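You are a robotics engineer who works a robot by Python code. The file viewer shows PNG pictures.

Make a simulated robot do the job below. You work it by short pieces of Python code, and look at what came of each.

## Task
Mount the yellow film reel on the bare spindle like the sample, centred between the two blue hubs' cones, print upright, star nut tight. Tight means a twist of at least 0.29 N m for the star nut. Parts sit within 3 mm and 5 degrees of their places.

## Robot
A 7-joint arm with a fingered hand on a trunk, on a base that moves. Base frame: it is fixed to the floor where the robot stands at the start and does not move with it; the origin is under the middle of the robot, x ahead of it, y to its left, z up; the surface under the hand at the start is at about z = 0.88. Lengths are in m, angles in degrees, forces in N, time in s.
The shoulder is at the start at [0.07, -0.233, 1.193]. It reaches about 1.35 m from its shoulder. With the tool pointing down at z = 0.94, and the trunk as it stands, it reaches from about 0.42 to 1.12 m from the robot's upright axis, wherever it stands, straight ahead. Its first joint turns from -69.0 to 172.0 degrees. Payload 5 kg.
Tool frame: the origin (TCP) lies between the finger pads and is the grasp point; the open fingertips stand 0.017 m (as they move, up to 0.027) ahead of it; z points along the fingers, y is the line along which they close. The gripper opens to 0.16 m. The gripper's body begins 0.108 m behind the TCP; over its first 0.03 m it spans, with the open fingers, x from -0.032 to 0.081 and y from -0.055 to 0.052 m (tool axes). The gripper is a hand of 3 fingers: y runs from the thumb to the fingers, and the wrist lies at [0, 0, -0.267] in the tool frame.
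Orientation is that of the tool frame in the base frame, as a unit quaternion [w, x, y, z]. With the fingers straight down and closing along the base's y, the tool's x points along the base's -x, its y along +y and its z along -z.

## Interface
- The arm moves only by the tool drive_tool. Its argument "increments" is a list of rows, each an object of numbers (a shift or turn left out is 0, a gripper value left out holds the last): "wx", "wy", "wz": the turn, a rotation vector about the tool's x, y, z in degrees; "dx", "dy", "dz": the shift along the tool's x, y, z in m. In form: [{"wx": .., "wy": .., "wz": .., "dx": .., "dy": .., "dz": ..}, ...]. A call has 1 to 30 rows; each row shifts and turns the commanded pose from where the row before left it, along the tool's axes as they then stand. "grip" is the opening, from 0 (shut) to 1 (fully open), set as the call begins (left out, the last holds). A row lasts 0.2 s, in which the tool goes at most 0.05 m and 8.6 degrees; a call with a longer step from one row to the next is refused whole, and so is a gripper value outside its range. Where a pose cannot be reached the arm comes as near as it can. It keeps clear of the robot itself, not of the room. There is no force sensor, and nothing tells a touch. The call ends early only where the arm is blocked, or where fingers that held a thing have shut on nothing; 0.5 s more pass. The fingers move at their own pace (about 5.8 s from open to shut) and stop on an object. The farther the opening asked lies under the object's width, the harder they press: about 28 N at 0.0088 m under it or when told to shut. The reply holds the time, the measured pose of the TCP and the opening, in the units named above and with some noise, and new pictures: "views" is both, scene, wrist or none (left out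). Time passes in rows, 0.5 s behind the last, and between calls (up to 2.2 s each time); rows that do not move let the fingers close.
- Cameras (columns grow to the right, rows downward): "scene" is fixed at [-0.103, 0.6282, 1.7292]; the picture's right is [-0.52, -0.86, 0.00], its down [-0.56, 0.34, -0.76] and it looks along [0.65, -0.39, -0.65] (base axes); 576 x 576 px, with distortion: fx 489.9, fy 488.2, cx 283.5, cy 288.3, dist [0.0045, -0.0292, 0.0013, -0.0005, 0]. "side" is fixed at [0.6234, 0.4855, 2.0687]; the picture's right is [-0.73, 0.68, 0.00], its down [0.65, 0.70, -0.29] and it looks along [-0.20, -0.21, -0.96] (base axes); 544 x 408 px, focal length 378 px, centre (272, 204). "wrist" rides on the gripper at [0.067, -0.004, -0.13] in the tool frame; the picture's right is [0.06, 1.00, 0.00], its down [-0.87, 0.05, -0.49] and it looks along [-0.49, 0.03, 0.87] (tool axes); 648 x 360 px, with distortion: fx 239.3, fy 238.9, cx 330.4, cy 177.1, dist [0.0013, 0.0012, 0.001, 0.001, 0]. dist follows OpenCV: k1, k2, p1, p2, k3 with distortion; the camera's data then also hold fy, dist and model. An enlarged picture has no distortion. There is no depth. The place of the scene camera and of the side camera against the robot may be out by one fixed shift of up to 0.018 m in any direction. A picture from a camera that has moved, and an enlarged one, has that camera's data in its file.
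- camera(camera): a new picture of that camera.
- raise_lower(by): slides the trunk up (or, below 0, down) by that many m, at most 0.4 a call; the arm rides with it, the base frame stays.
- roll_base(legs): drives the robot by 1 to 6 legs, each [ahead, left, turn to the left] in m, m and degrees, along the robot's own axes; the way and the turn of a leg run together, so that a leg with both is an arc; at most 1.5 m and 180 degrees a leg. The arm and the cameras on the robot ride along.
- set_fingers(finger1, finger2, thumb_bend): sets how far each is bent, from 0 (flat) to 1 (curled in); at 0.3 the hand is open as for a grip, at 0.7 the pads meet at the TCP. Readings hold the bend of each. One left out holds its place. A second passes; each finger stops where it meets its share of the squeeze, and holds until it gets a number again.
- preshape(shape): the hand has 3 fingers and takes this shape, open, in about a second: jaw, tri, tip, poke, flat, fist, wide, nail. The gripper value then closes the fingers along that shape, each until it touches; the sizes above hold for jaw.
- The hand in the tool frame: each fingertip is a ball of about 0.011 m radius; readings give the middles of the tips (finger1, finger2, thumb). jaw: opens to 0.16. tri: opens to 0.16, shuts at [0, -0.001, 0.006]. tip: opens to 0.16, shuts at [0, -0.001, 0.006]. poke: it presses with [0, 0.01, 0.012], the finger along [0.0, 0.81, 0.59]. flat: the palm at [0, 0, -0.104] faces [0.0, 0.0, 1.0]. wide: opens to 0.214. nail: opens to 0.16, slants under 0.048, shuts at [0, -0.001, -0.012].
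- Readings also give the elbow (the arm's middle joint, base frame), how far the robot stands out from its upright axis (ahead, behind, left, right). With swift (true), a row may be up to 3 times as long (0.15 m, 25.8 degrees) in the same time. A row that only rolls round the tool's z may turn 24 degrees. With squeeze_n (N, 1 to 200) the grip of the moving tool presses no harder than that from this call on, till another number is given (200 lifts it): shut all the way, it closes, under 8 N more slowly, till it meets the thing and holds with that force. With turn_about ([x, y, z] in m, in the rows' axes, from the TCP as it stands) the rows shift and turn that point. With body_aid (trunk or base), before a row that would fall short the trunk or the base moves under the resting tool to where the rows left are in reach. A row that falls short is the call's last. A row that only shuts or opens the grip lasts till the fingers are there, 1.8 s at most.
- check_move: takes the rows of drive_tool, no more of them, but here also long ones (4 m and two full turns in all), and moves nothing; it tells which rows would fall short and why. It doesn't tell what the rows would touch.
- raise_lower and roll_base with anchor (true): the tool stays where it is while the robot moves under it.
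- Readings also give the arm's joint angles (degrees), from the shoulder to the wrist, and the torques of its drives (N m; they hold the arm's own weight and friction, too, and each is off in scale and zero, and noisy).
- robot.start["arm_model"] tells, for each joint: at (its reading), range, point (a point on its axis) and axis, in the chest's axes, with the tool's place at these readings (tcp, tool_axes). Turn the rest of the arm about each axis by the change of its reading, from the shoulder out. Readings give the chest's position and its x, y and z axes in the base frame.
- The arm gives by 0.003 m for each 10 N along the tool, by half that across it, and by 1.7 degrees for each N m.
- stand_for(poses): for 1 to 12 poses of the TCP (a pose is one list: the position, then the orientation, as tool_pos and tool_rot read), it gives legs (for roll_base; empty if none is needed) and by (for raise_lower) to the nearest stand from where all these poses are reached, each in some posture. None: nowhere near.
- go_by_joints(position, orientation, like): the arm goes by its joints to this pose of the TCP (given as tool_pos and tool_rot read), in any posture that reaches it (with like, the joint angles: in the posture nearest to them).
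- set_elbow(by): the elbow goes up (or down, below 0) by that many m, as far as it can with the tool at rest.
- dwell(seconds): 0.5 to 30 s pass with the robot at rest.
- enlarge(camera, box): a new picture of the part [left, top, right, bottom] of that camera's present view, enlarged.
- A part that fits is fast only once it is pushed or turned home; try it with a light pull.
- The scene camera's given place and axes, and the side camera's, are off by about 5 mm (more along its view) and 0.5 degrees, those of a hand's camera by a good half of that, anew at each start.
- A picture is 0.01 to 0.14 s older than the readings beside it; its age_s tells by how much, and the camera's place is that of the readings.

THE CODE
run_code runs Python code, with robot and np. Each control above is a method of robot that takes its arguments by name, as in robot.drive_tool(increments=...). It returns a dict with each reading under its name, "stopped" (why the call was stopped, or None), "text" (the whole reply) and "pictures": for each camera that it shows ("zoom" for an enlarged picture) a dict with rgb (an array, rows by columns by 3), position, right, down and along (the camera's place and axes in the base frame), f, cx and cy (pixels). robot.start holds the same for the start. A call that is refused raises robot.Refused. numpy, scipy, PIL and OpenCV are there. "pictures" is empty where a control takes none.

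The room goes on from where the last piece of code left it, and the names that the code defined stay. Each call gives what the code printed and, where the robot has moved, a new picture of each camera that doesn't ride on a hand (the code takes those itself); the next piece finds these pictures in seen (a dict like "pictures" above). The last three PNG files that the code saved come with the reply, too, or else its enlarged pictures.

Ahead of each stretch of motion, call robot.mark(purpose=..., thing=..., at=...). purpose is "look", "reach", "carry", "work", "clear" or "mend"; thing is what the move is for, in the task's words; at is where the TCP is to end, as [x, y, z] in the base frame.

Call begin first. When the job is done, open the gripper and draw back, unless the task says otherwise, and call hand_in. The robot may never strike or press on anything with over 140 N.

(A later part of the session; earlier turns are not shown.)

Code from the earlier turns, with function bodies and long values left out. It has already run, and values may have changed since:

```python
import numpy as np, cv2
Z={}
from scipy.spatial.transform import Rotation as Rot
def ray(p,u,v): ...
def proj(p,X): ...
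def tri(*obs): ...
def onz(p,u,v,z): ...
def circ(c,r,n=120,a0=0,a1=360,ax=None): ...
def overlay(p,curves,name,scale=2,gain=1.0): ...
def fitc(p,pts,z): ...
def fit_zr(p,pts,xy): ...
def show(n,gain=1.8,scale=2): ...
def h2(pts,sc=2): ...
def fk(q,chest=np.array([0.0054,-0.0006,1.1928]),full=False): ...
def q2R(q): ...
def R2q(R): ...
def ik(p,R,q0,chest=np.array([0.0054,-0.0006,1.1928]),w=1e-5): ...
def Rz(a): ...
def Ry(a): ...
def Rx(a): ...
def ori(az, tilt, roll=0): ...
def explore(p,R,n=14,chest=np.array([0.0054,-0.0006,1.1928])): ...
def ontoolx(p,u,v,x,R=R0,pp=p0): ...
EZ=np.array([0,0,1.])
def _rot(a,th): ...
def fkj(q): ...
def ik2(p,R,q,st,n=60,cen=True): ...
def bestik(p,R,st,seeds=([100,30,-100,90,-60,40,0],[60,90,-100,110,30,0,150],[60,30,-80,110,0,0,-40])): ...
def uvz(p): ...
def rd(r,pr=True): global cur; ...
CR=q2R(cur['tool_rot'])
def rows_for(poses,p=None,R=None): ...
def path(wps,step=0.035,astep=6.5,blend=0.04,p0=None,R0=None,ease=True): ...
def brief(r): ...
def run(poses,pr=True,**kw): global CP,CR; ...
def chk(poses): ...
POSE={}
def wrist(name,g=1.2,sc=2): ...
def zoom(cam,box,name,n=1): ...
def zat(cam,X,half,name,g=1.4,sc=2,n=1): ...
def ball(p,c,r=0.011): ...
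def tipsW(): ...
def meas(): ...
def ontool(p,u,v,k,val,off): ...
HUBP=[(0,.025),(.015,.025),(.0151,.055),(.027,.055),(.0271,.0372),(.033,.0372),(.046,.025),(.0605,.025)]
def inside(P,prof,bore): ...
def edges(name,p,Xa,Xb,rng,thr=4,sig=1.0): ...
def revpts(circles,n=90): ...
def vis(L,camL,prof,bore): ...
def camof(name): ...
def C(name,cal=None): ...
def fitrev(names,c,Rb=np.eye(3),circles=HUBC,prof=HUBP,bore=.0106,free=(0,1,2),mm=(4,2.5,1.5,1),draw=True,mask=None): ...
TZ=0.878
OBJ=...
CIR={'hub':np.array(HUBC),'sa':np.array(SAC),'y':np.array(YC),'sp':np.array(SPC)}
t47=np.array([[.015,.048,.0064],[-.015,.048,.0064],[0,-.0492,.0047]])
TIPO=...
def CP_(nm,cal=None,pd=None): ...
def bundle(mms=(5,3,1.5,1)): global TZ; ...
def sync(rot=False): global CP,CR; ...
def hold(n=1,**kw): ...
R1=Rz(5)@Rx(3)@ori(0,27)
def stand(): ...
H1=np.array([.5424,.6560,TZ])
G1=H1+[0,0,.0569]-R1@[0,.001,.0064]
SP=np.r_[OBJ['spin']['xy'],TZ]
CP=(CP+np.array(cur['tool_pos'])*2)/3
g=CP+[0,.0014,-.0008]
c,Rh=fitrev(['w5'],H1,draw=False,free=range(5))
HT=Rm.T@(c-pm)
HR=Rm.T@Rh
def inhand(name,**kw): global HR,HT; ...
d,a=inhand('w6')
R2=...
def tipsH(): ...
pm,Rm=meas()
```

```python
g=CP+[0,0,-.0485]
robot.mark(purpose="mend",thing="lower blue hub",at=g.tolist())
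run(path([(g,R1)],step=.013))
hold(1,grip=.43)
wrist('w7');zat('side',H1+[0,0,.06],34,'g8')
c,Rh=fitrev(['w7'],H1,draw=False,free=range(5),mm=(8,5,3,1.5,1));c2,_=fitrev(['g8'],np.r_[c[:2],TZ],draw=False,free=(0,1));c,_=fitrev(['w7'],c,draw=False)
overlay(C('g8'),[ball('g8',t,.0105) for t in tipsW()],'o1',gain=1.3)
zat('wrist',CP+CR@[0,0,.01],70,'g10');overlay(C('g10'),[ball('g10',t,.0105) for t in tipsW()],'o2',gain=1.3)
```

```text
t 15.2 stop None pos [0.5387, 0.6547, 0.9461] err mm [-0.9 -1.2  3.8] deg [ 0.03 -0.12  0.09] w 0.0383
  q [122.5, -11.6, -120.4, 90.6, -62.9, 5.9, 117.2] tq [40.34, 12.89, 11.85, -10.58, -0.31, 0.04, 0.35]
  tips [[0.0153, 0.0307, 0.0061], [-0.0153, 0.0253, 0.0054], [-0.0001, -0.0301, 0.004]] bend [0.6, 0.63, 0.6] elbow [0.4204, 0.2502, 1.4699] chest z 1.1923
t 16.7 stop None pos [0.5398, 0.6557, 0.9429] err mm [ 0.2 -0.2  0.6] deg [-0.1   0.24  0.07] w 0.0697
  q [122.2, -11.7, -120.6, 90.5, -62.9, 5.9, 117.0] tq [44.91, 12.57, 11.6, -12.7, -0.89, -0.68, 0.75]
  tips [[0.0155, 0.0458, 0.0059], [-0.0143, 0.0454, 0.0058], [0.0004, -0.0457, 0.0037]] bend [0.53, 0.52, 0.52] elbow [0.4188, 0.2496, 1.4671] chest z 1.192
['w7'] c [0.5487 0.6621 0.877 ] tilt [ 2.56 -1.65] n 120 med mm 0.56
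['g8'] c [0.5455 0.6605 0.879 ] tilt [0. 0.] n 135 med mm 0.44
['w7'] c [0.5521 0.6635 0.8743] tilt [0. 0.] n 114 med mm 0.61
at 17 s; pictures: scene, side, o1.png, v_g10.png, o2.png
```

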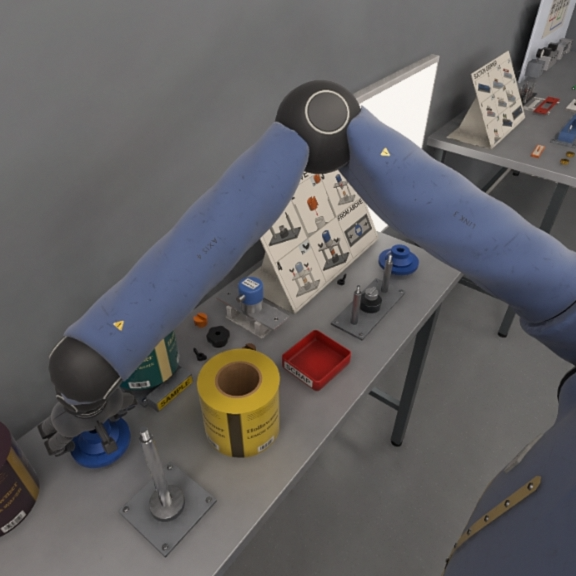

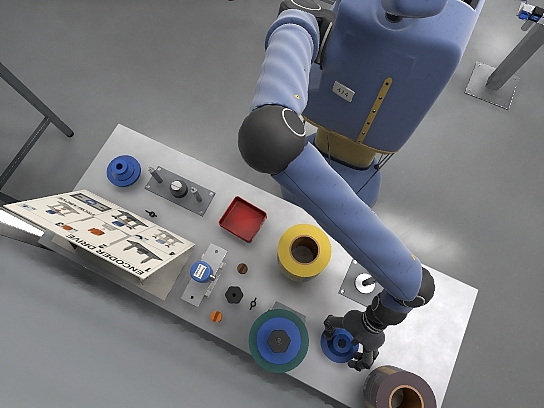

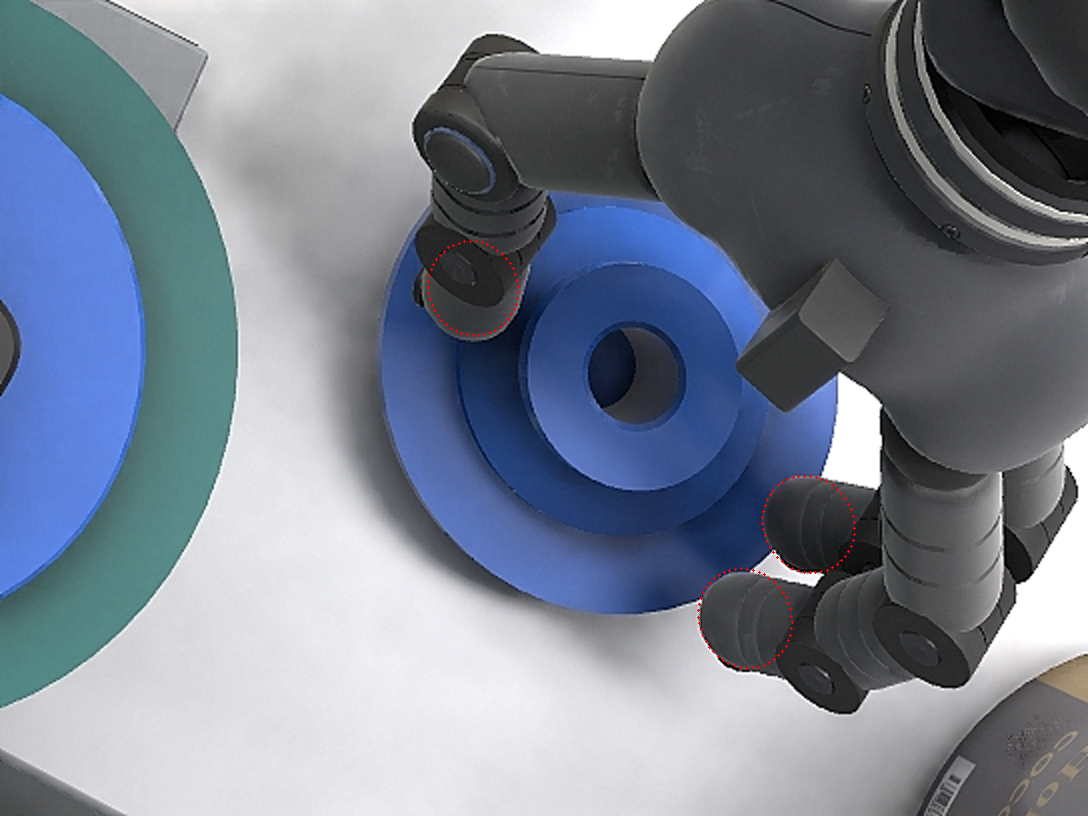

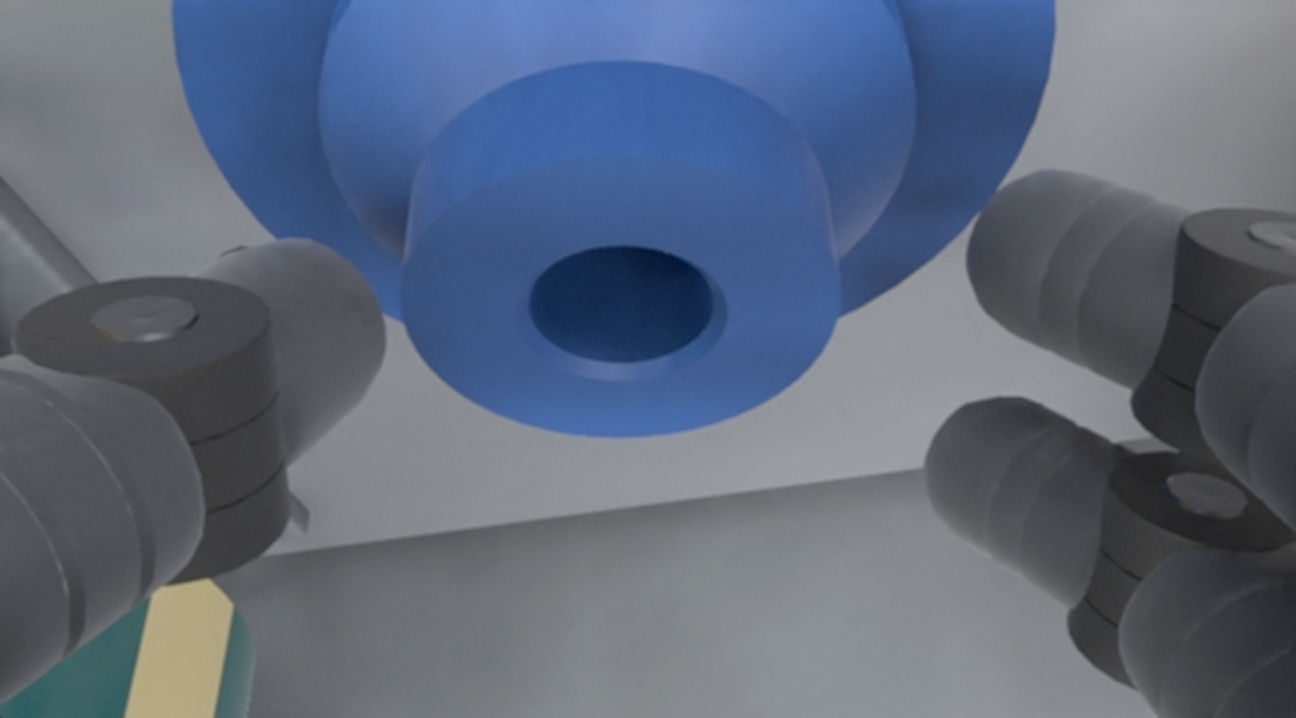

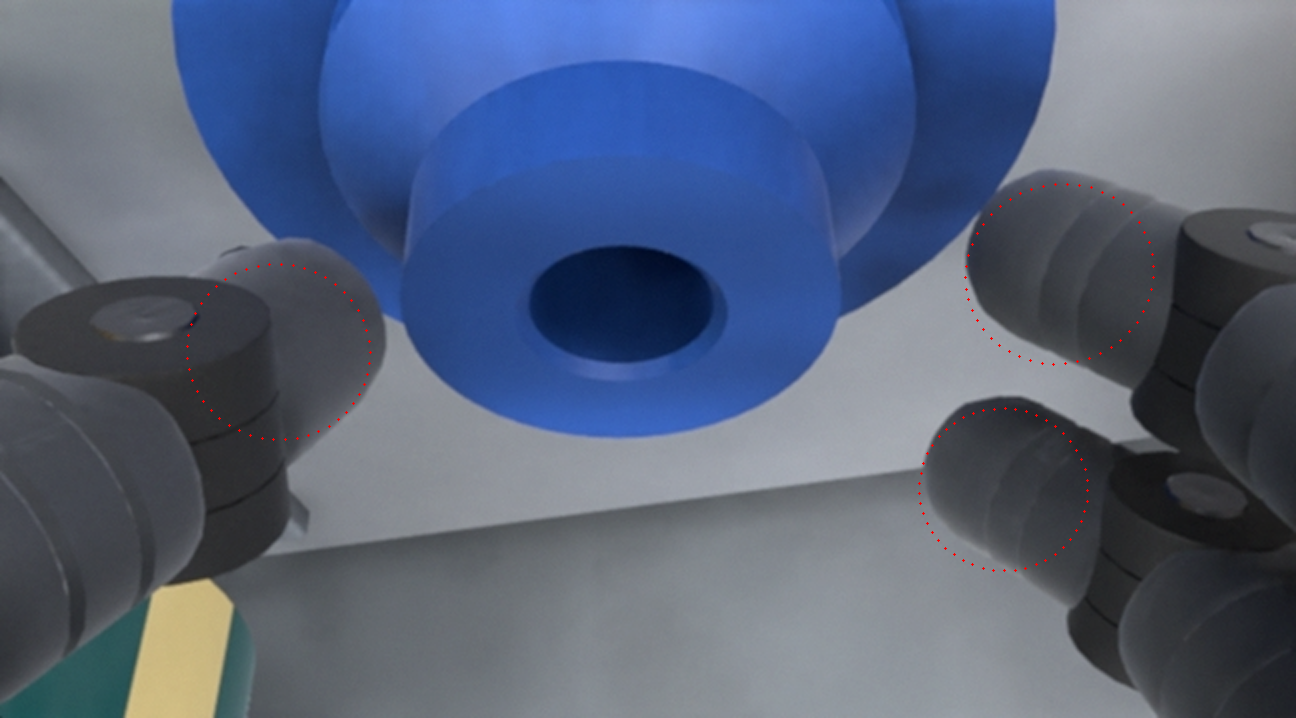

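```python
Z['w7z']=Z['g10'];POSE['w7z']=POSE['g10'];Z['s7']=Z['g8'];Z['s4']=Z['g6'];Z['c3']=Z['g5']
c=onz(C('s7'),*h2([(635,376)])[0],TZ+.06);c[2]=TZ
c2,_=fitrev(['s7'],c,draw=False,free=(0,1));fitrev(['w7'],c,draw=False,free=range(5));fitrev(['w7z'],c,draw=False,free=range(5))
OBJ['hub1b']=dict(xy=np.array([.5427,.6558]),prof=HUBP,ck='hub',bore=.0106,im=['c3','s4','w3','w4'])
OBJ['hub1c']=dict(xy=c2[:2].copy(),prof=HUBP,ck='hub',bore=.0106,im=['s7','w7'])
t43=np.array([[.015,.0453,.0062],[-.015,.0453,.0062],[0,-.0463,.0047]])
TIPO+=[('s7','w7',t43[0],(811,524)),('s7','w7',t43[1],(747,620)),('s7','w7',t43[2],(473,290))]
bundle((3,1.5,1))
overlay(C('w7z'),[ball('w7z',POSE['w7'][0]+POSE['w7'][1]@t,r) for t,r in zip(t43,(.0105,.0105,.0113))],'o2',gain=1.3)
print({a:b for a,b in Z['w7z'].items() if a not in('rgb','_g1')})
```

```text
['s7'] c [0.5315 0.6496 0.879 ] tilt [0. 0.] n 375 med mm 0.11
['w7'] c [0.5316 0.6495 0.8776] tilt [-0.61  0.67] n 362 med mm 0.17
['w7z'] c [0.5322 0.6499 0.8777] tilt [-0.17  0.15] n 274 med mm 0.07
hub1 a1 222 0.2; hub1 g2 56 1.06; hub1 z5 207 0.18; hub1 w1 185 0.29; hub1 w2 34 0.82; hub2 z4 210 0.2; hub2 z6 229 0.16; sample a2 66 0.19; sample z1 85 0.25; sample z5 95 0.26; sample w1 86 0.24; sample w2 6 1.27; reel z2 115 0.12; reel b2 136 0.09; spin z3 102 0.52; spin b1 125 0.31; hub1b c3 211 0.18; hub1b s4 209 0.16; hub1b w3 155 0.17; hub1b w4 196 0.3; hub1c s7 203 0.18; hub1c w7 192 0.33; h1 [1.1 2.6]; h1 [-1.2  0.1]; h3 [1.2 1.2]; h3 [-1.1  2. ]; g1 [-13.3  -1.6]; g1 [  8.3 -20.6]; g2 [ 7.1 -2. ]; g2 [ 6.5 -1.3]; g2 [ 4.  -7.7]; w2 [-1.4 -2.5]; w2 [-1.4 -3.9]; w2 [ 3.5 -2.4]; s7 [-2.8  1.2]; s7 [-2.   1.5]; s7 [-2.7  0.7]; 
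 {'scene': array([ 0.0058, -0.008 ,  0.0014, -0.0011, -0.0039,  0.001 ]), 'side': array([ 0.0062, -0.0091,  0.0041, -0.004 , -0.0011,  0.0013]), 'wrist': array([-0.0028,  0.0022, -0.0037, -0.0039,  0.0076, -0.003 ])} 0.8861527251615473 {'hub1': array([0.5928, 0.6545]), 'hub2': array([ 0.6675, -0.2101]), 'sample': array([0.6507, 0.518 ]), 'reel': array([0.4359, 0.3964]), 'spin': array([0.3519, 0.5855]), 'hub1b': array([0.5409, 0.6563]), 'hub1c': array([0.5296, 0.6502])} {'hub': array([[0.0606, 0.025 ],
       [0.0467, 0.0249],
       [0.0336, 0.0371],
       [0.0266, 0.0549],
       [0.0154, 0.0548],
       [0.0591, 0.0106],
       [0.    , 0.025 ],
       [0.0015, 0.0106]]), 'sa': array([[0.0493, 0.075 ],
       [0.1892, 0.0748],
       [0.2002, 0.0548]]), 'y': array([[-0.    ,  0.0749],
       [ 0.1401,  0.0749],
       [ 0.1401,  0.0379],
       [-0.    ,  0.0379]]), 'sp': array([[0.0207, 0.0292],
       [0.2161, 0.0091],
       [0.2357, 0.0051]])} {'w0': array([ 0.0016, -0.001 ,  0.0026,  0.0013,  0.0002, -0.0011]), 'w1': array([ 0.0001, -0.0004,  0.0037,  0.0017,  0.001 , -0.0016]), 'w2': array([-0.0003,  0.0005, -0.0227,  0.0005, -0.0008, -0.0009]), 'w3': array([ 0.0006,  0.0005,  0.0052,  0.0003,  0.0012, -0.0001]), 'w4': array([-0.0006, -0.0006,  0.0051,  0.    , -0.0007,  0.    ]), 'w7': array([-0.0015,  0.0011,  0.0061,  0.0008, -0.0008,  0.0012])}
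{'position': array([0.4242, 0.6375, 1.0263]), 'right': array([-0.1422,  0.9897,  0.0202]), 'down': array([0.5498, 0.062 , 0.833 ]), 'along': array([ 0.8232,  0.1295, -0.5528]), 'f': 612.2, 'cx': 325.6, 'cy': 221.1, 'age_s': 0.025, 'cam': 'wrist'}
at 17 s; pictures: o2.png
```

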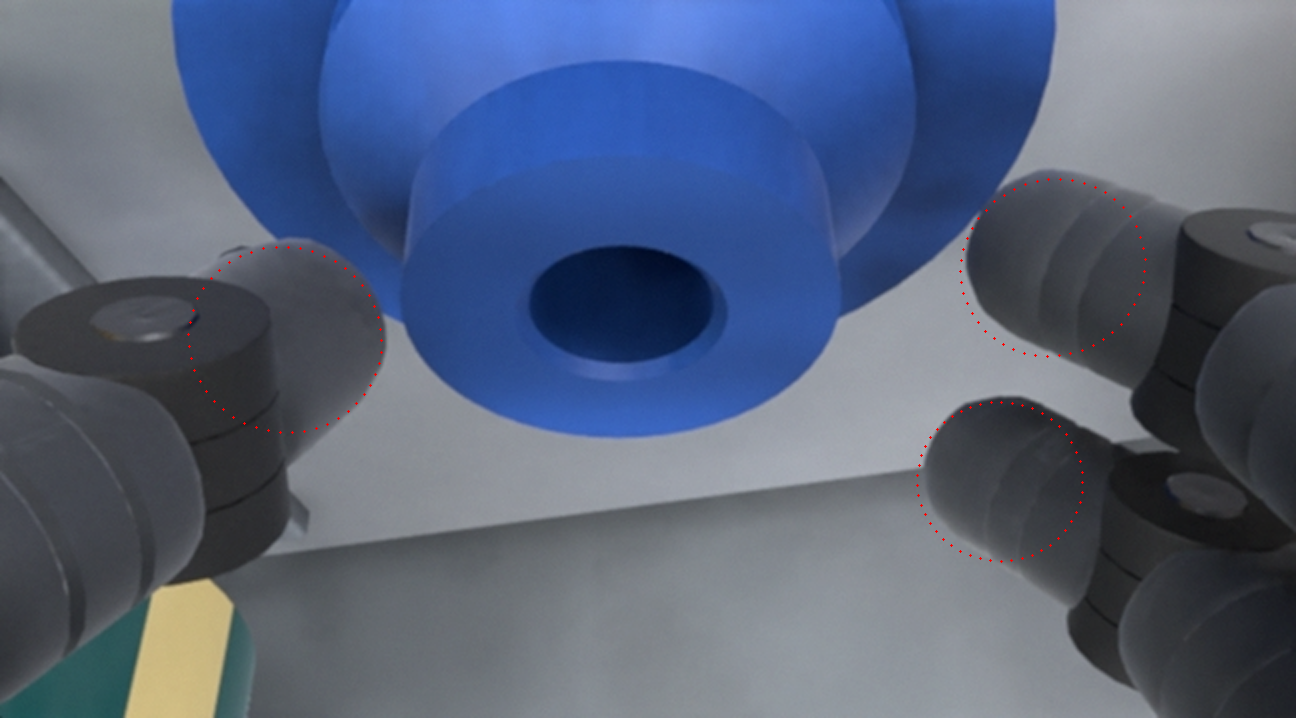

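```python
def cmp(a,b):
    pa,pb=Z[a],Z[b];H,W=pb['rgb'].shape[:2];u,v=np.meshgrid(np.arange(W),np.arange(H))
    D=((u-pb['cx'])/pb['f'])[...,None]*pb['right']+((v-pb['cy'])/pb['f'])[...,None]*pb['down']+pb['along']
    uv=proj(pa,pa['position']+D.reshape(-1,3)).reshape(H,W,2).astype(np.float32)
    A=cv2.remap(pa['rgb'].mean(2).astype(np.float32),uv[...,0],uv[...,1],cv2.INTER_CUBIC);B=cv2.GaussianBlur(pb['rgb'].mean(2).astype(np.float32),(0,0),2)
    cc,M=cv2.findTransformECC(B,A,np.eye(2,3,dtype=np.float32),cv2.MOTION_AFFINE);print(a,b,'scale',pb['f']/pa['f'],'shift at centre',M@[W/2,H/2,1]-[W/2,H/2],M[:,:2].ravel(),cc)
cmp('w7','w7z');cmp('scene','z1');cmp('side','z5')
```

```text
w7 w7z scale 2.5582950271625577 shift at centre [-0.4976 -0.4272] [1.0009 0.0001 0.     1.0002] 0.9928808747155645
scene z1 scale 3.0191875893039395 shift at centre [-0.7511 -0.8975] [ 0.9999 -0.0002 -0.0001  1.0001] 0.9889989178894726
side z5 scale 3.7093023255813953 shift at centre [-0.8861 -0.9408] [ 1.0003 -0.0001 -0.0003  1.0008] 0.9872303999512545
at 17 s; pictures: none, as the robot has not moved
```

```python
_proj,_ray=proj,ray
def proj(p,X): return _proj(p,X)-0.5
def ray(p,u,v): return _ray(p,u+.5,v+.5)
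def _z(cam,X,half,name):
    base=Z[cam];H,W=base['rgb'].shape[:2];u,v=_proj(base,X)[0];hw=half*W/H
    u=np.clip(u,hw,W-hw);v=np.clip(v,half,H-half);zoom(cam,[u-hw,v-half,u+hw,v+half],name)
_z('scene',np.array([.592,.654,.975]),52,'k1');_z('side',np.array([.592,.654,.975]),36,'k2')
TIPO=[({'g1':'k1','g2':'k2'}.get(a,a),b,c,d) for a,b,c,d in TIPO]
TIPO=[t for t in TIPO if t[0]!='k1']+[('k1','w2',t47[0],(250,777)),('k1','w2',t47[2],(787,420))]
OBJ['hub1']['im']=['a1','z5','w1','w2']
OBJ['hub1c']['im']=['s7','w7z'];TIPO=[(a,'w7z' if b=='w7' else b,c,d) for a,b,c,d in TIPO]
TIPO+=[('w7z','w7z',t43[0],(1060,260)),('w7z','w7z',t43[1],(1008,479)),('w7z','w7z',t43[2],(291,332))]
CAL={'scene': np.array([ 0.0061, -0.0093, -0.0036, -0.0013, -0.0038,  0.0023]), 'side': np.array([ 0.0091, -0.0095, -0.0001, -0.0044, -0.0007,  0.0029]), 'wrist': np.array([-0.0014,  0.0004, -0.0017, -0.0061,  0.0024, -0.0016])};TZ=.879;PD={}
for k,v in {'hub1':[0.5948, 0.6541],'hub2':[ 0.6711, -0.213 ],'sample':[0.6531, 0.5173],'reel':[0.4379, 0.395 ],'spin':[0.3534, 0.5845],'hub1b':[.5427,.6558],'hub1c':[.5315,.6496]}.items():OBJ[k]['xy']=np.array(v)
bundle((3,1.5,1))
overlay(C('w7z'),[ball('w7z',POSE['w7'][0]+POSE['w7'][1]@t,r) for t,r in zip(t43,(.0105,.0105,.0113))],'o2',gain=1.3)
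```

```text
hub1 a1 222 0.05; hub1 z5 208 0.05; hub1 w1 191 0.28; hub1 w2 200 0.25; hub2 z4 210 0.17; hub2 z6 229 0.14; sample a2 68 0.19; sample z1 87 0.24; sample z5 94 0.23; sample w1 93 0.24; sample w2 29 0.25; reel z2 115 0.13; reel b2 138 0.09; spin z3 89 0.5; spin b1 104 0.33; hub1b c3 210 0.15; hub1b s4 207 0.16; hub1b w3 155 0.15; hub1b w4 197 0.24; hub1c s7 204 0.16; hub1c w7z 146 0.19; h1 [0.7 1.1]; h1 [-0.4 -1.4]; h3 [ 0.8 -0.2]; h3 [-0.7 -0.2]; k2 [0.  0.1]; k2 [ 0.4 -0.7]; k2 [ 1.7 -2.2]; w2 [-0.  -3.7]; w2 [-0.1 -4.5]; w2 [ 3.5 -3. ]; s7 [-0.7 -0.2]; s7 [ 0.1 -0.2]; s7 [-0.2 -1. ]; k1 [-3.4  2.8]; k1 [1.  1.7]; w7z [-0.5  2. ]; w7z [-0.8  0.1]; w7z [-1.1  3.3]; 
 {'scene': array([ 0.0065, -0.009 , -0.0043, -0.0014, -0.0048,  0.0022]), 'side': array([ 0.0102, -0.0099, -0.0003, -0.0043,  0.0003,  0.0026]), 'wrist': array([-0.003 ,  0.0025, -0.0023, -0.0021,  0.0038, -0.0004])} 0.8798659092500122 {'hub1': array([0.5949, 0.6541]), 'hub2': array([ 0.6709, -0.2118]), 'sample': array([0.6532, 0.5174]), 'reel': array([0.4381, 0.3953]), 'spin': array([0.3535, 0.5847]), 'hub1b': array([0.5429, 0.6558]), 'hub1c': array([0.5317, 0.6496])} {'hub': array([[0.0608, 0.025 ],
       [0.0469, 0.025 ],
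       [0.0338, 0.0371],
       [0.0267, 0.055 ],
       [0.0154, 0.0548],
       [0.0593, 0.0106],
       [0.    , 0.025 ],
       [0.0015, 0.0107]]), 'sa': array([[0.0489, 0.075 ],
       [0.1892, 0.075 ],
       [0.2002, 0.0549]]), 'y': array([[-0.0001,  0.0751],
       [ 0.1399,  0.0751],
       [ 0.1399,  0.038 ],
       [-0.    ,  0.0379]]), 'sp': array([[0.0206, 0.0292],
       [0.2161, 0.0092],
       [0.2361, 0.0054]])} {'w0': array([ 0.0002,  0.0007, -0.0002,  0.0013,  0.0001, -0.0007]), 'w1': array([-0.    , -0.0006,  0.    ,  0.0001, -0.0007, -0.0011]), 'w2': array([-0.0001,  0.0005, -0.0003,  0.0034,  0.0027,  0.0004]), 'w3': array([ 0.001 , -0.0001,  0.    , -0.    ,  0.0002,  0.    ]), 'w4': array([-0.0004, -0.0011, -0.0001, -0.0001, -0.0008, -0.    ]), 'w7z': array([-0.0007,  0.0007,  0.0005,  0.0012, -0.0017,  0.0002])}
at 17 s; pictures: o2.png
```

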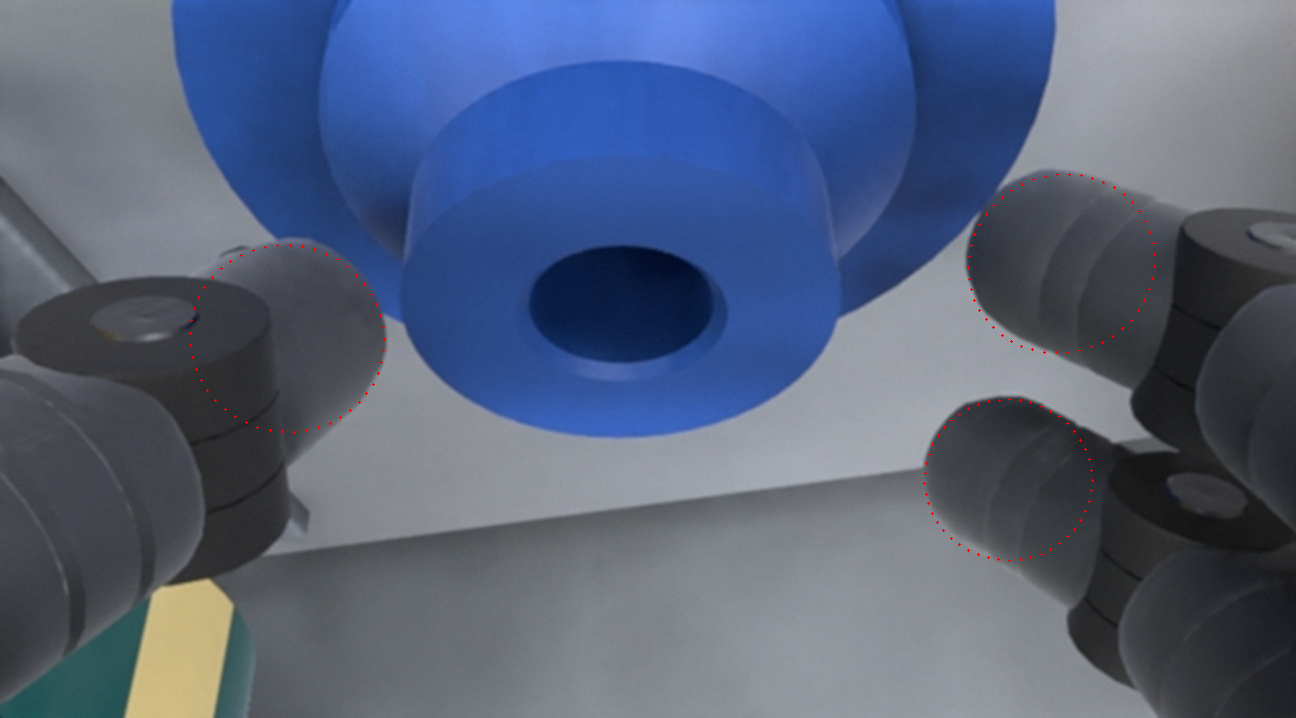

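```python
TIPO=[t for t in TIPO if t[0]!='w2'];bundle((1.5,1));HUBC=[tuple(a) for a in CIR['hub']]
SP=np.r_[OBJ['spin']['xy'],TZ];H1=np.r_[OBJ['hub1c']['xy'],TZ]
f1=np.array([.0152,.0335,.0063]);th=np.array([0,-.0345,.0047])
from scipy.optimize import brentq
rl=brentq(lambda a:(Rx(a)@ori(0,30)@(f1-th))[2],0,20);R1=Rz(5)@Rx(rl)@ori(0,30)
G1=H1+[0,0,.053]-R1@((f1+th)/2+[0,.0004,0]);print(rl,G1)
CP=np.array(cur['tool_pos'])+PD['w7z'][:3]
robot.mark(purpose="mend",thing="lower blue hub",at=G1.tolist())
run(path([(G1,R1)],step=.012,astep=4))
def wz(name,X=None,half=100,g=1.3): 
    pm,Rm=meas();zat('wrist',pm+Rm@[0.02,0,.02] if X is None else X,half,name,g=g,n=3)
wz('w8');c,Rh=fitrev(['w8'],H1,draw=False)
pm,Rm=meas();print((np.array([pm+Rm@f1-c,pm+Rm@th-c,pm+Rm@(f1+th)/2-c])*1e3).round(1))
```

```text
hub1 a1 222 0.05; hub1 z5 209 0.03; hub1 w1 189 0.26; hub1 w2 201 0.25; hub2 z4 209 0.16; hub2 z6 229 0.14; sample a2 70 0.2; sample z1 89 0.24; sample z5 94 0.23; sample w1 91 0.24; sample w2 29 0.26; reel z2 115 0.12; reel b2 138 0.06; spin z3 78 0.4; spin b1 125 0.25; hub1b c3 210 0.16; hub1b s4 210 0.15; hub1b w3 155 0.15; hub1b w4 196 0.23; hub1c s7 203 0.16; hub1c w7z 146 0.19; h1 [0.7 1.2]; h1 [-0.5 -1.3]; h3 [ 0.8 -0. ]; h3 [-0.8 -0. ]; k2 [-0.1  0.1]; k2 [ 0.3 -0.6]; k2 [ 1.5 -2. ]; s7 [-0.8 -0.1]; s7 [ 0.1 -0.1]; s7 [-0.2 -0.8]; k1 [-3.3  3.4]; k1 [1.  2.3]; w7z [-0.4  0.6]; w7z [-0.6 -1.4]; w7z [-0.2  2.2]; 
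 {'scene': array([ 0.0064, -0.0088, -0.0041, -0.0015, -0.005 ,  0.0019]), 'side': array([ 0.0095, -0.0099,  0.0001, -0.0043, -0.0002,  0.0024]), 'wrist': array([-0.0031,  0.0029, -0.0027, -0.0019,  0.0035,  0.0002])} 0.8801199285379827 {'hub1': array([0.5949, 0.654 ]), 'hub2': array([ 0.6707, -0.2119]), 'sample': array([0.6531, 0.5174]), 'reel': array([0.438 , 0.3953]), 'spin': array([0.3536, 0.5847]), 'hub1b': array([0.5429, 0.6557]), 'hub1c': array([0.5317, 0.6495])} {'hub': array([[ 0.0609,  0.025 ],
       [ 0.047 ,  0.025 ],
       [ 0.0338,  0.0371],
       [ 0.0268,  0.055 ],
       [ 0.0155,  0.0548],
       [ 0.0594,  0.0106],
       [-0.    ,  0.025 ],
       [ 0.0015,  0.0107]]), 'sa': array([[0.0491, 0.075 ],
       [0.1893, 0.075 ],
       [0.2004, 0.0549]]), 'y': array([[-0.0001,  0.0751],
       [ 0.1399,  0.0751],
       [ 0.1399,  0.038 ],
       [-0.    ,  0.0379]]), 'sp': array([[0.0207, 0.0292],
       [0.216 , 0.0092],
       [0.2352, 0.005 ]])} {'w0': array([ 0.0002,  0.0005, -0.    ,  0.0013,  0.0001, -0.0008]), 'w1': array([-0.0001, -0.0006,  0.0002, -0.0001, -0.0004, -0.0011]), 'w2': array([-0.0001,  0.0005, -0.0003,  0.0035,  0.003 ,  0.0007]), 'w3': array([ 0.001 , -0.0001, -0.0001, -0.0002,  0.    , -0.    ]), 'w4': array([-0.0004, -0.001 , -0.0002, -0.0001, -0.0008, -0.    ]), 'w7z': array([-0.0007,  0.0007,  0.0004,  0.0011, -0.0019,  0.0002])}
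7.527554129605588 [0.5356 0.6488 0.9416]
t 17.9 stop None pos [0.5356, 0.6487, 0.941] err mm [ 0.  -0.1 -0.6] deg [ 0.06 -0.21 -0.01] w 0.0692
  q [122.4, -9.7, -120.1, 95.8, -61.4, -1.3, 122.2] tq [45.91, 13.4, 12.86, -12.47, -0.54, -0.67, 0.35]
  tips [[0.0152, 0.0457, 0.0058], [-0.0152, 0.0458, 0.0058], [0.0004, -0.0457, 0.0037]] bend [0.53, 0.53, 0.52] elbow [0.4297, 0.2334, 1.4721] chest z 1.192
['w8'] c [0.5322 0.6491 0.8804] tilt [0. 0.] n 356 med mm 0.2
[[ -9.5  33.5  52. ]
 [  8.8 -33.7  52. ]
 [ -0.4  -0.1  52. ]]
at 18 s; pictures: scene, side, v_w8.png
```

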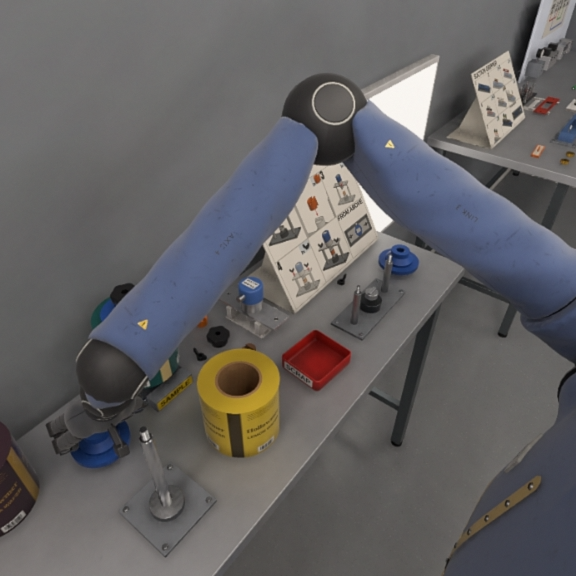

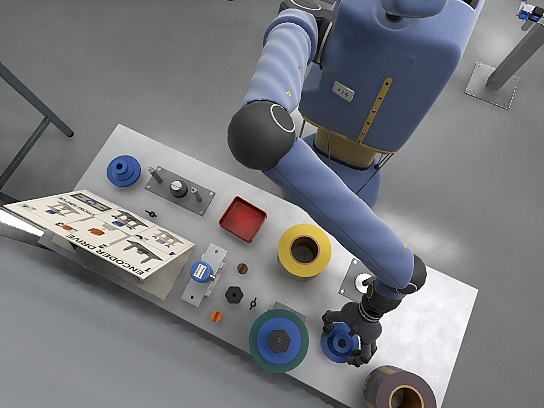

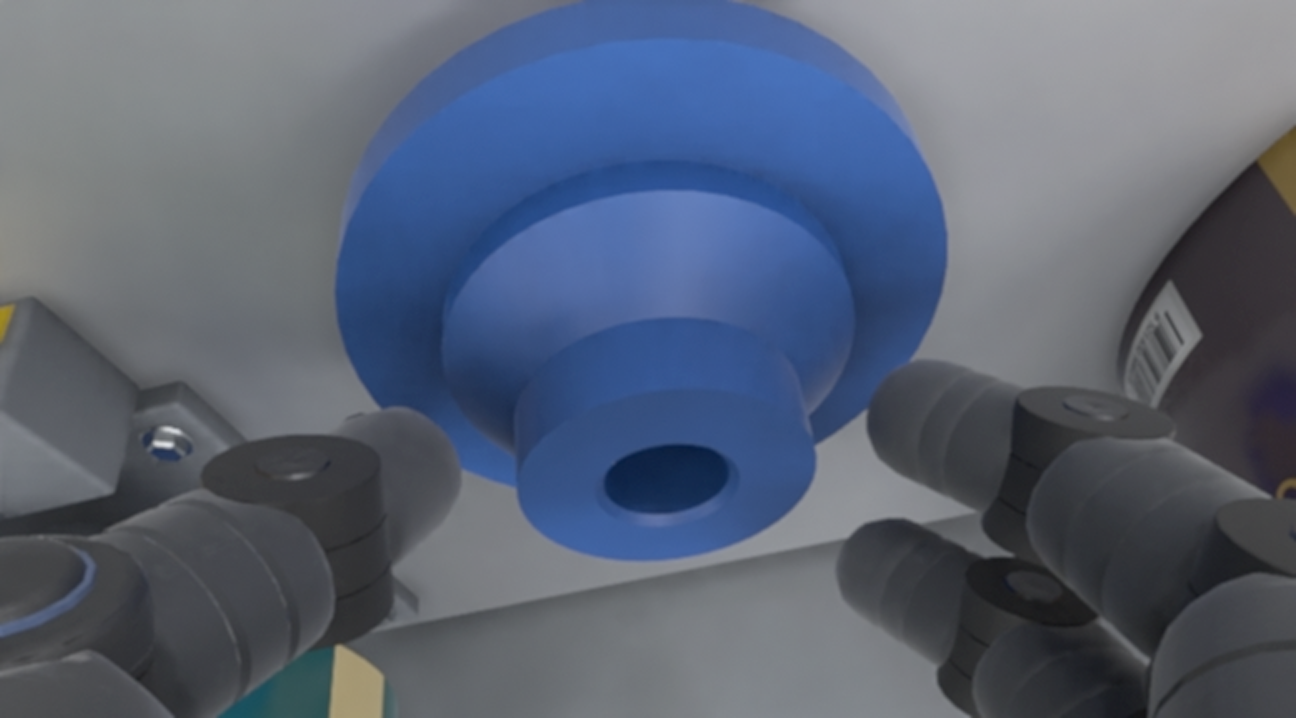

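```python
def handmask(nm,p,X):
    pm,Rm,T=POSE[nm];B=[]
    for t in T:
        sg=np.sign(t[1]);pip=np.array([t[0],sg*(.06+.15*abs(t[1])),-.058]);dip=t*.62+pip*.38+[0,sg*.003,0];mcp=np.array([t[0],sg*.038,-.108])
        for a,b,r in((t,dip,.0135),(dip,pip,.019),(pip,mcp,.021)):
            B+=[(pm+Rm@(a+(b-a)*k),r) for k in np.linspace(0,1,5)]
    if camof(nm)!='wrist': B+=[(pm+Rm@[0,y,z],.04) for y in(-.025,0,.025) for z in(-.125,-.16)]+[(pm+Rm@[0,0,z],.055) for z in(-.22,-.27,-.32)]+[(pm+Rm@[x,0,-.135],.02) for x in(-.035,.05,.07)]
    d=X-p['position'];L=np.linalg.norm(d,axis=1);d/=L[:,None];ok=np.ones(len(X),bool)
    for c,r in B:
        t=d@(c-p['position']);ok&=~((np.linalg.norm(c-p['position']-d*t[:,None],axis=1)<r)&(t<L+.005))
    return ok
def inhand(name,mm=(8,5,3,1.5,1),X=None,half=110,**kw):
    global HT,HR
    wz(name,X=X,half=half);pm,Rm=meas();c,Rh=fitrev([name],pm+Rm@HT,Rm@HR,free=range(5),mm=mm,mask=handmask,**kw)
    t,r=Rm.T@(c-pm),Rm.T@Rh;d=np.linalg.norm(t-HT);a=np.degrees(np.arccos(np.clip(r[:,2]@HR[:,2],-1,1)));HT,HR=t,r
    print('in hand',(t*1e3).round(1),'shift mm',round(d*1e3,1),'deg',round(a,1),'axis',Rh[:,2]);return d,a
fitrev.__defaults__=(np.eye(3),HUBC)+fitrev.__defaults__[2:]
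HT=Rm.T@(c-pm);HR=Rm.T@Rh
run([(CP+[.0002,0,.001],R1)]*8,grip=0,squeeze_n=14)
R2=Rz(52)@R1
robot.mark(purpose="carry",thing="lower blue hub",at=(SP+[0,0,.021]-R2@HT).tolist())
run(path([(CP+[0,0,.04],R1)],step=.02))
d,a=inhand('w9');print(tipsH())
if d<.005 and a<5:
    hov=SP+[0,0,.247]-R2@HT
    ps=path([(np.r_[CP[:2]+[-.015,0],1.23],Rz(15)@R1),(hov+[0,0,.035],R2),(hov,R2)],step=.03,blend=.04);chk(ps);run(ps)
    inhand('w10');print(tipsH());zat('scene',SP+[0,0,.26],56,'c10');zat('side',SP+[0,0,.27],36,'s10')
```

```text
t 19.9 stop None pos [0.5374, 0.6492, 0.9417] err mm [ 1.6  0.4 -0.9] deg [ 0.08 -0.2  -0.12] w 0.0403
  q [122.4, -9.6, -120.1, 95.7, -61.4, -1.3, 122.1] tq [43.68, 13.35, 13.1, -10.62, -0.31, -0.68, 0.64]
  tips [[0.0143, 0.0332, 0.0055], [-0.0151, 0.0234, 0.0058], [-0.0002, -0.0327, 0.0035]] bend [0.59, 0.64, 0.59] elbow [0.4308, 0.2297, 1.4721] chest z 1.192
t 21.4 stop None pos [0.5372, 0.6483, 0.981] err mm [ 1.4 -0.5 -1.6] deg [-0.03 -0.21 -0.15] w 0.037
  q [125.0, -8.7, -118.4, 95.6, -62.5, 1.5, 121.1] tq [47.28, 15.07, 13.04, -12.52, -0.8, -0.98, 0.57]
  tips [[0.0144, 0.0345, 0.0078], [-0.0144, 0.0172, 0.0054], [-0.0011, -0.0315, 0.004]] bend [0.58, 0.67, 0.6] elbow [0.4193, 0.2203, 1.4925] chest z 1.1925
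['w9'] c [0.5229 0.6483 0.9197] tilt [-3.12  8.06] n 322 med mm 0.06
in hand [43.  -6.8 45.5] shift mm 10.9 deg 8.6 axis [0.1403 0.0557 0.9885]
[[ 32.6  98.4  53.7]
 [ 23.2  37.8  70.3]
 [ 35.6 -69.9  54.8]]
at 21 s; pictures: scene, side, v_w9.png, o_w9.png
```

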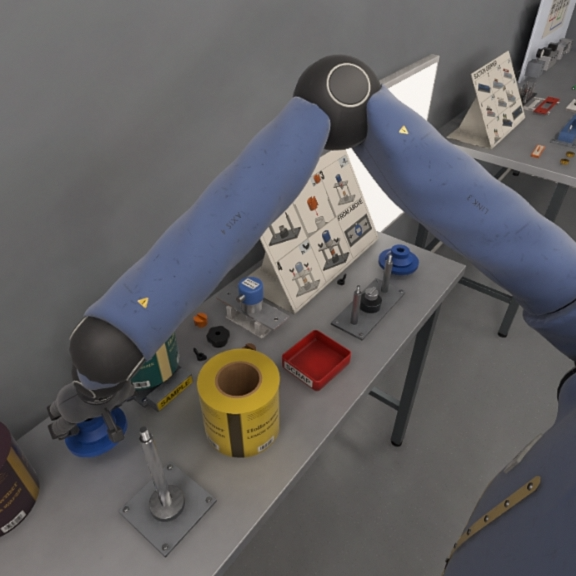

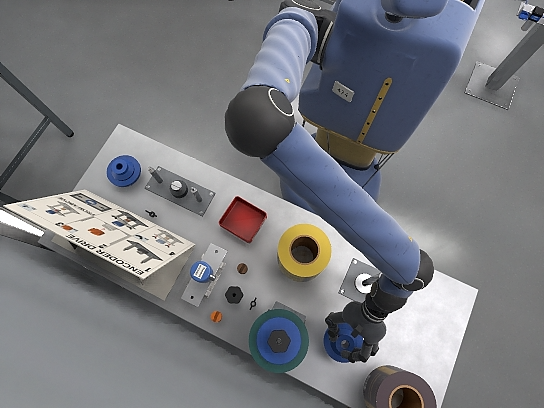

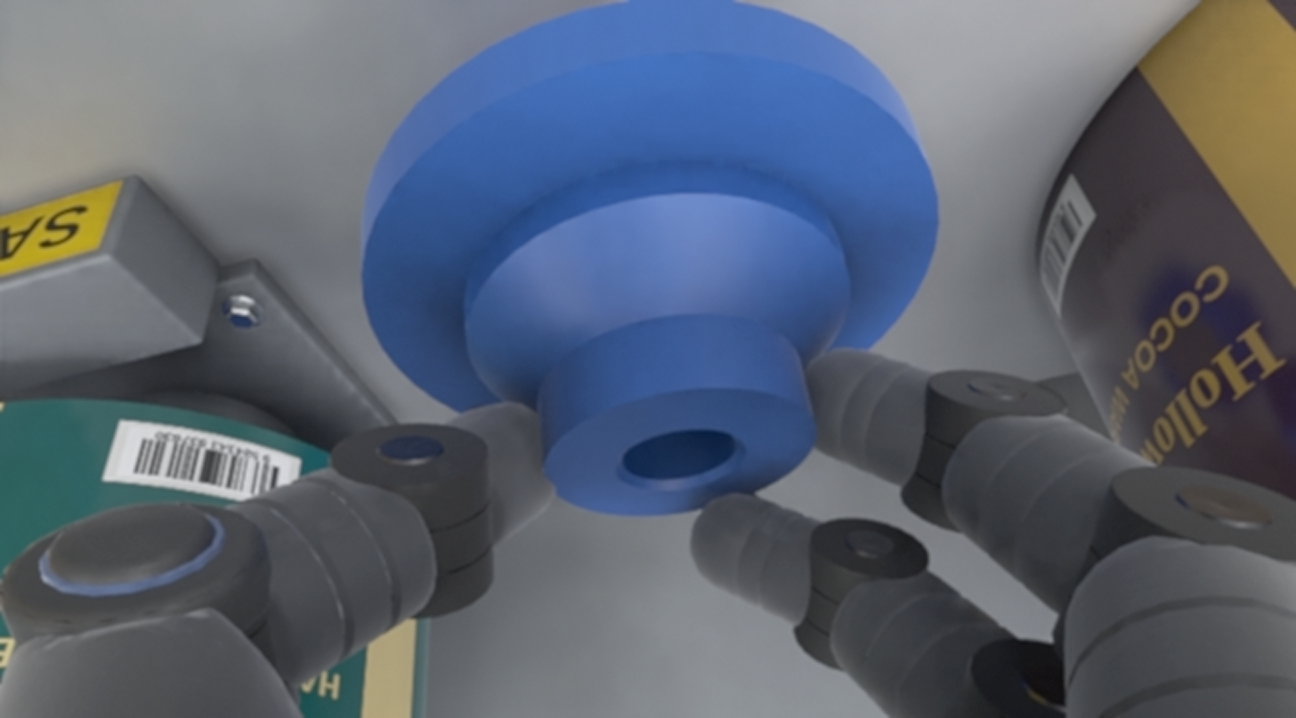

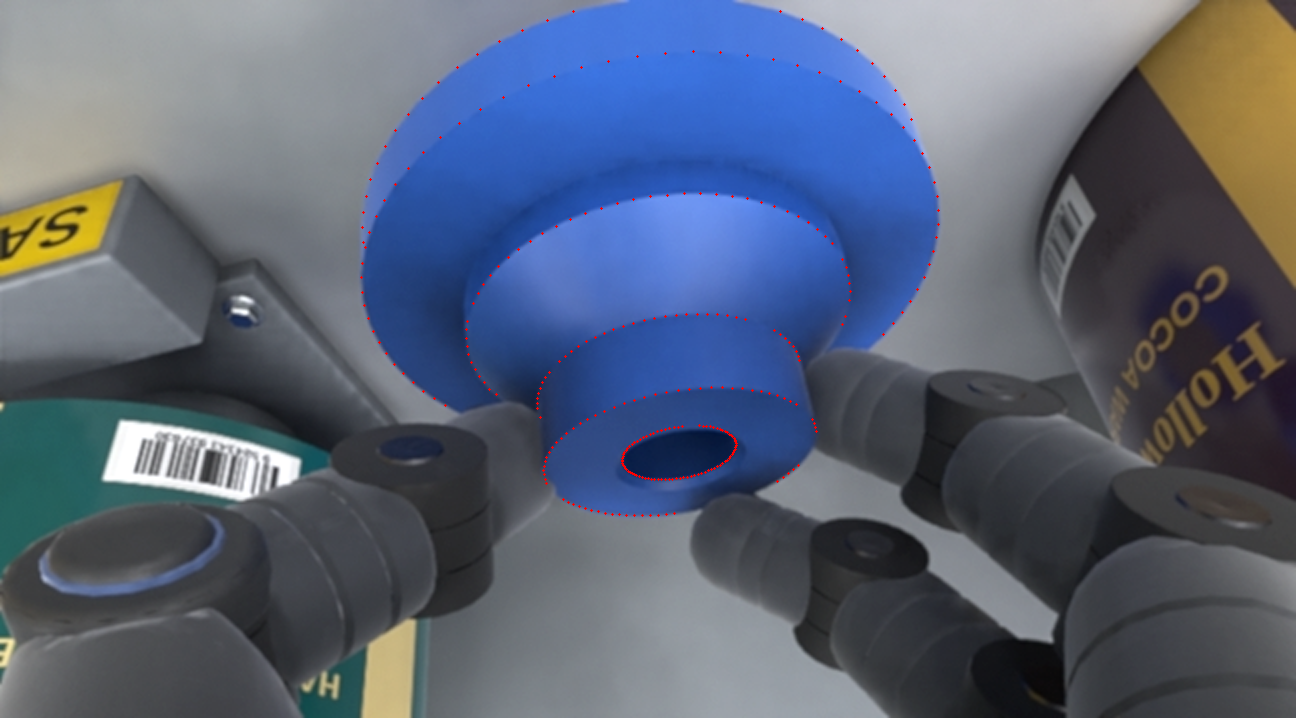

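```python
robot.mark(purpose="mend",thing="lower blue hub",at=CP.tolist())
r=rd(robot.set_fingers(finger1=.63,finger2=.59,thumb_bend=.63))
d,a=inhand('w9b');print(tipsH())
```

```text
time_s: 22.3
tool_pos: [0.5371, 0.6483, 0.9812]
tool_rot: [0.257, -0.024, 0.963, 0.074]
gripper_width: 0.0518
shape: fingers
bend: [0.55, 0.61, 0.64]
fingertips: [[0.0155, 0.039, 0.0095], [-0.0152, 0.0296, 0.0041], [-0.0003, -0.0262, 0.0055]]
joint angles: [125.1, -8.7, -118.4, 95.6, -62.5, 1.5, 121.1]
joint torques: [46.47, 14.32, 14.28, -11.61, -0.66, -0.84, 0.4]
elbow: [0.4193, 0.2203, 1.4925]
trunk travel left (down, up): [-0.583, 0.357]
robot x, y, heading: [-0.1128, 0.1354, 20.9]
stands out: [0.829, 0.28, 0.329, 0.312]
chest position: [-0.1096, 0.1405, 1.1925]
chest axes: [[0.9343, 0.3565, -0.0047], [-0.3565, 0.9343, 0.0004], [0.0046, 0.0013, 1.0]]
['w9b'] c [0.5312 0.6539 0.9177] tilt [ 0.04 -8.16] n 327 med mm 0.1
in hand [36.7 -2.3 52.3] shift mm 10.3 deg 8.1 axis [-0.0014  0.0549  0.9985]
[[ 31.9 101.3  54.5]
 [ 27.7  47.9  72.6]
 [ 35.4 -71.3  53.7]]
at 22 s; pictures: scene, side, v_w9b.png, o_w9b.png
```

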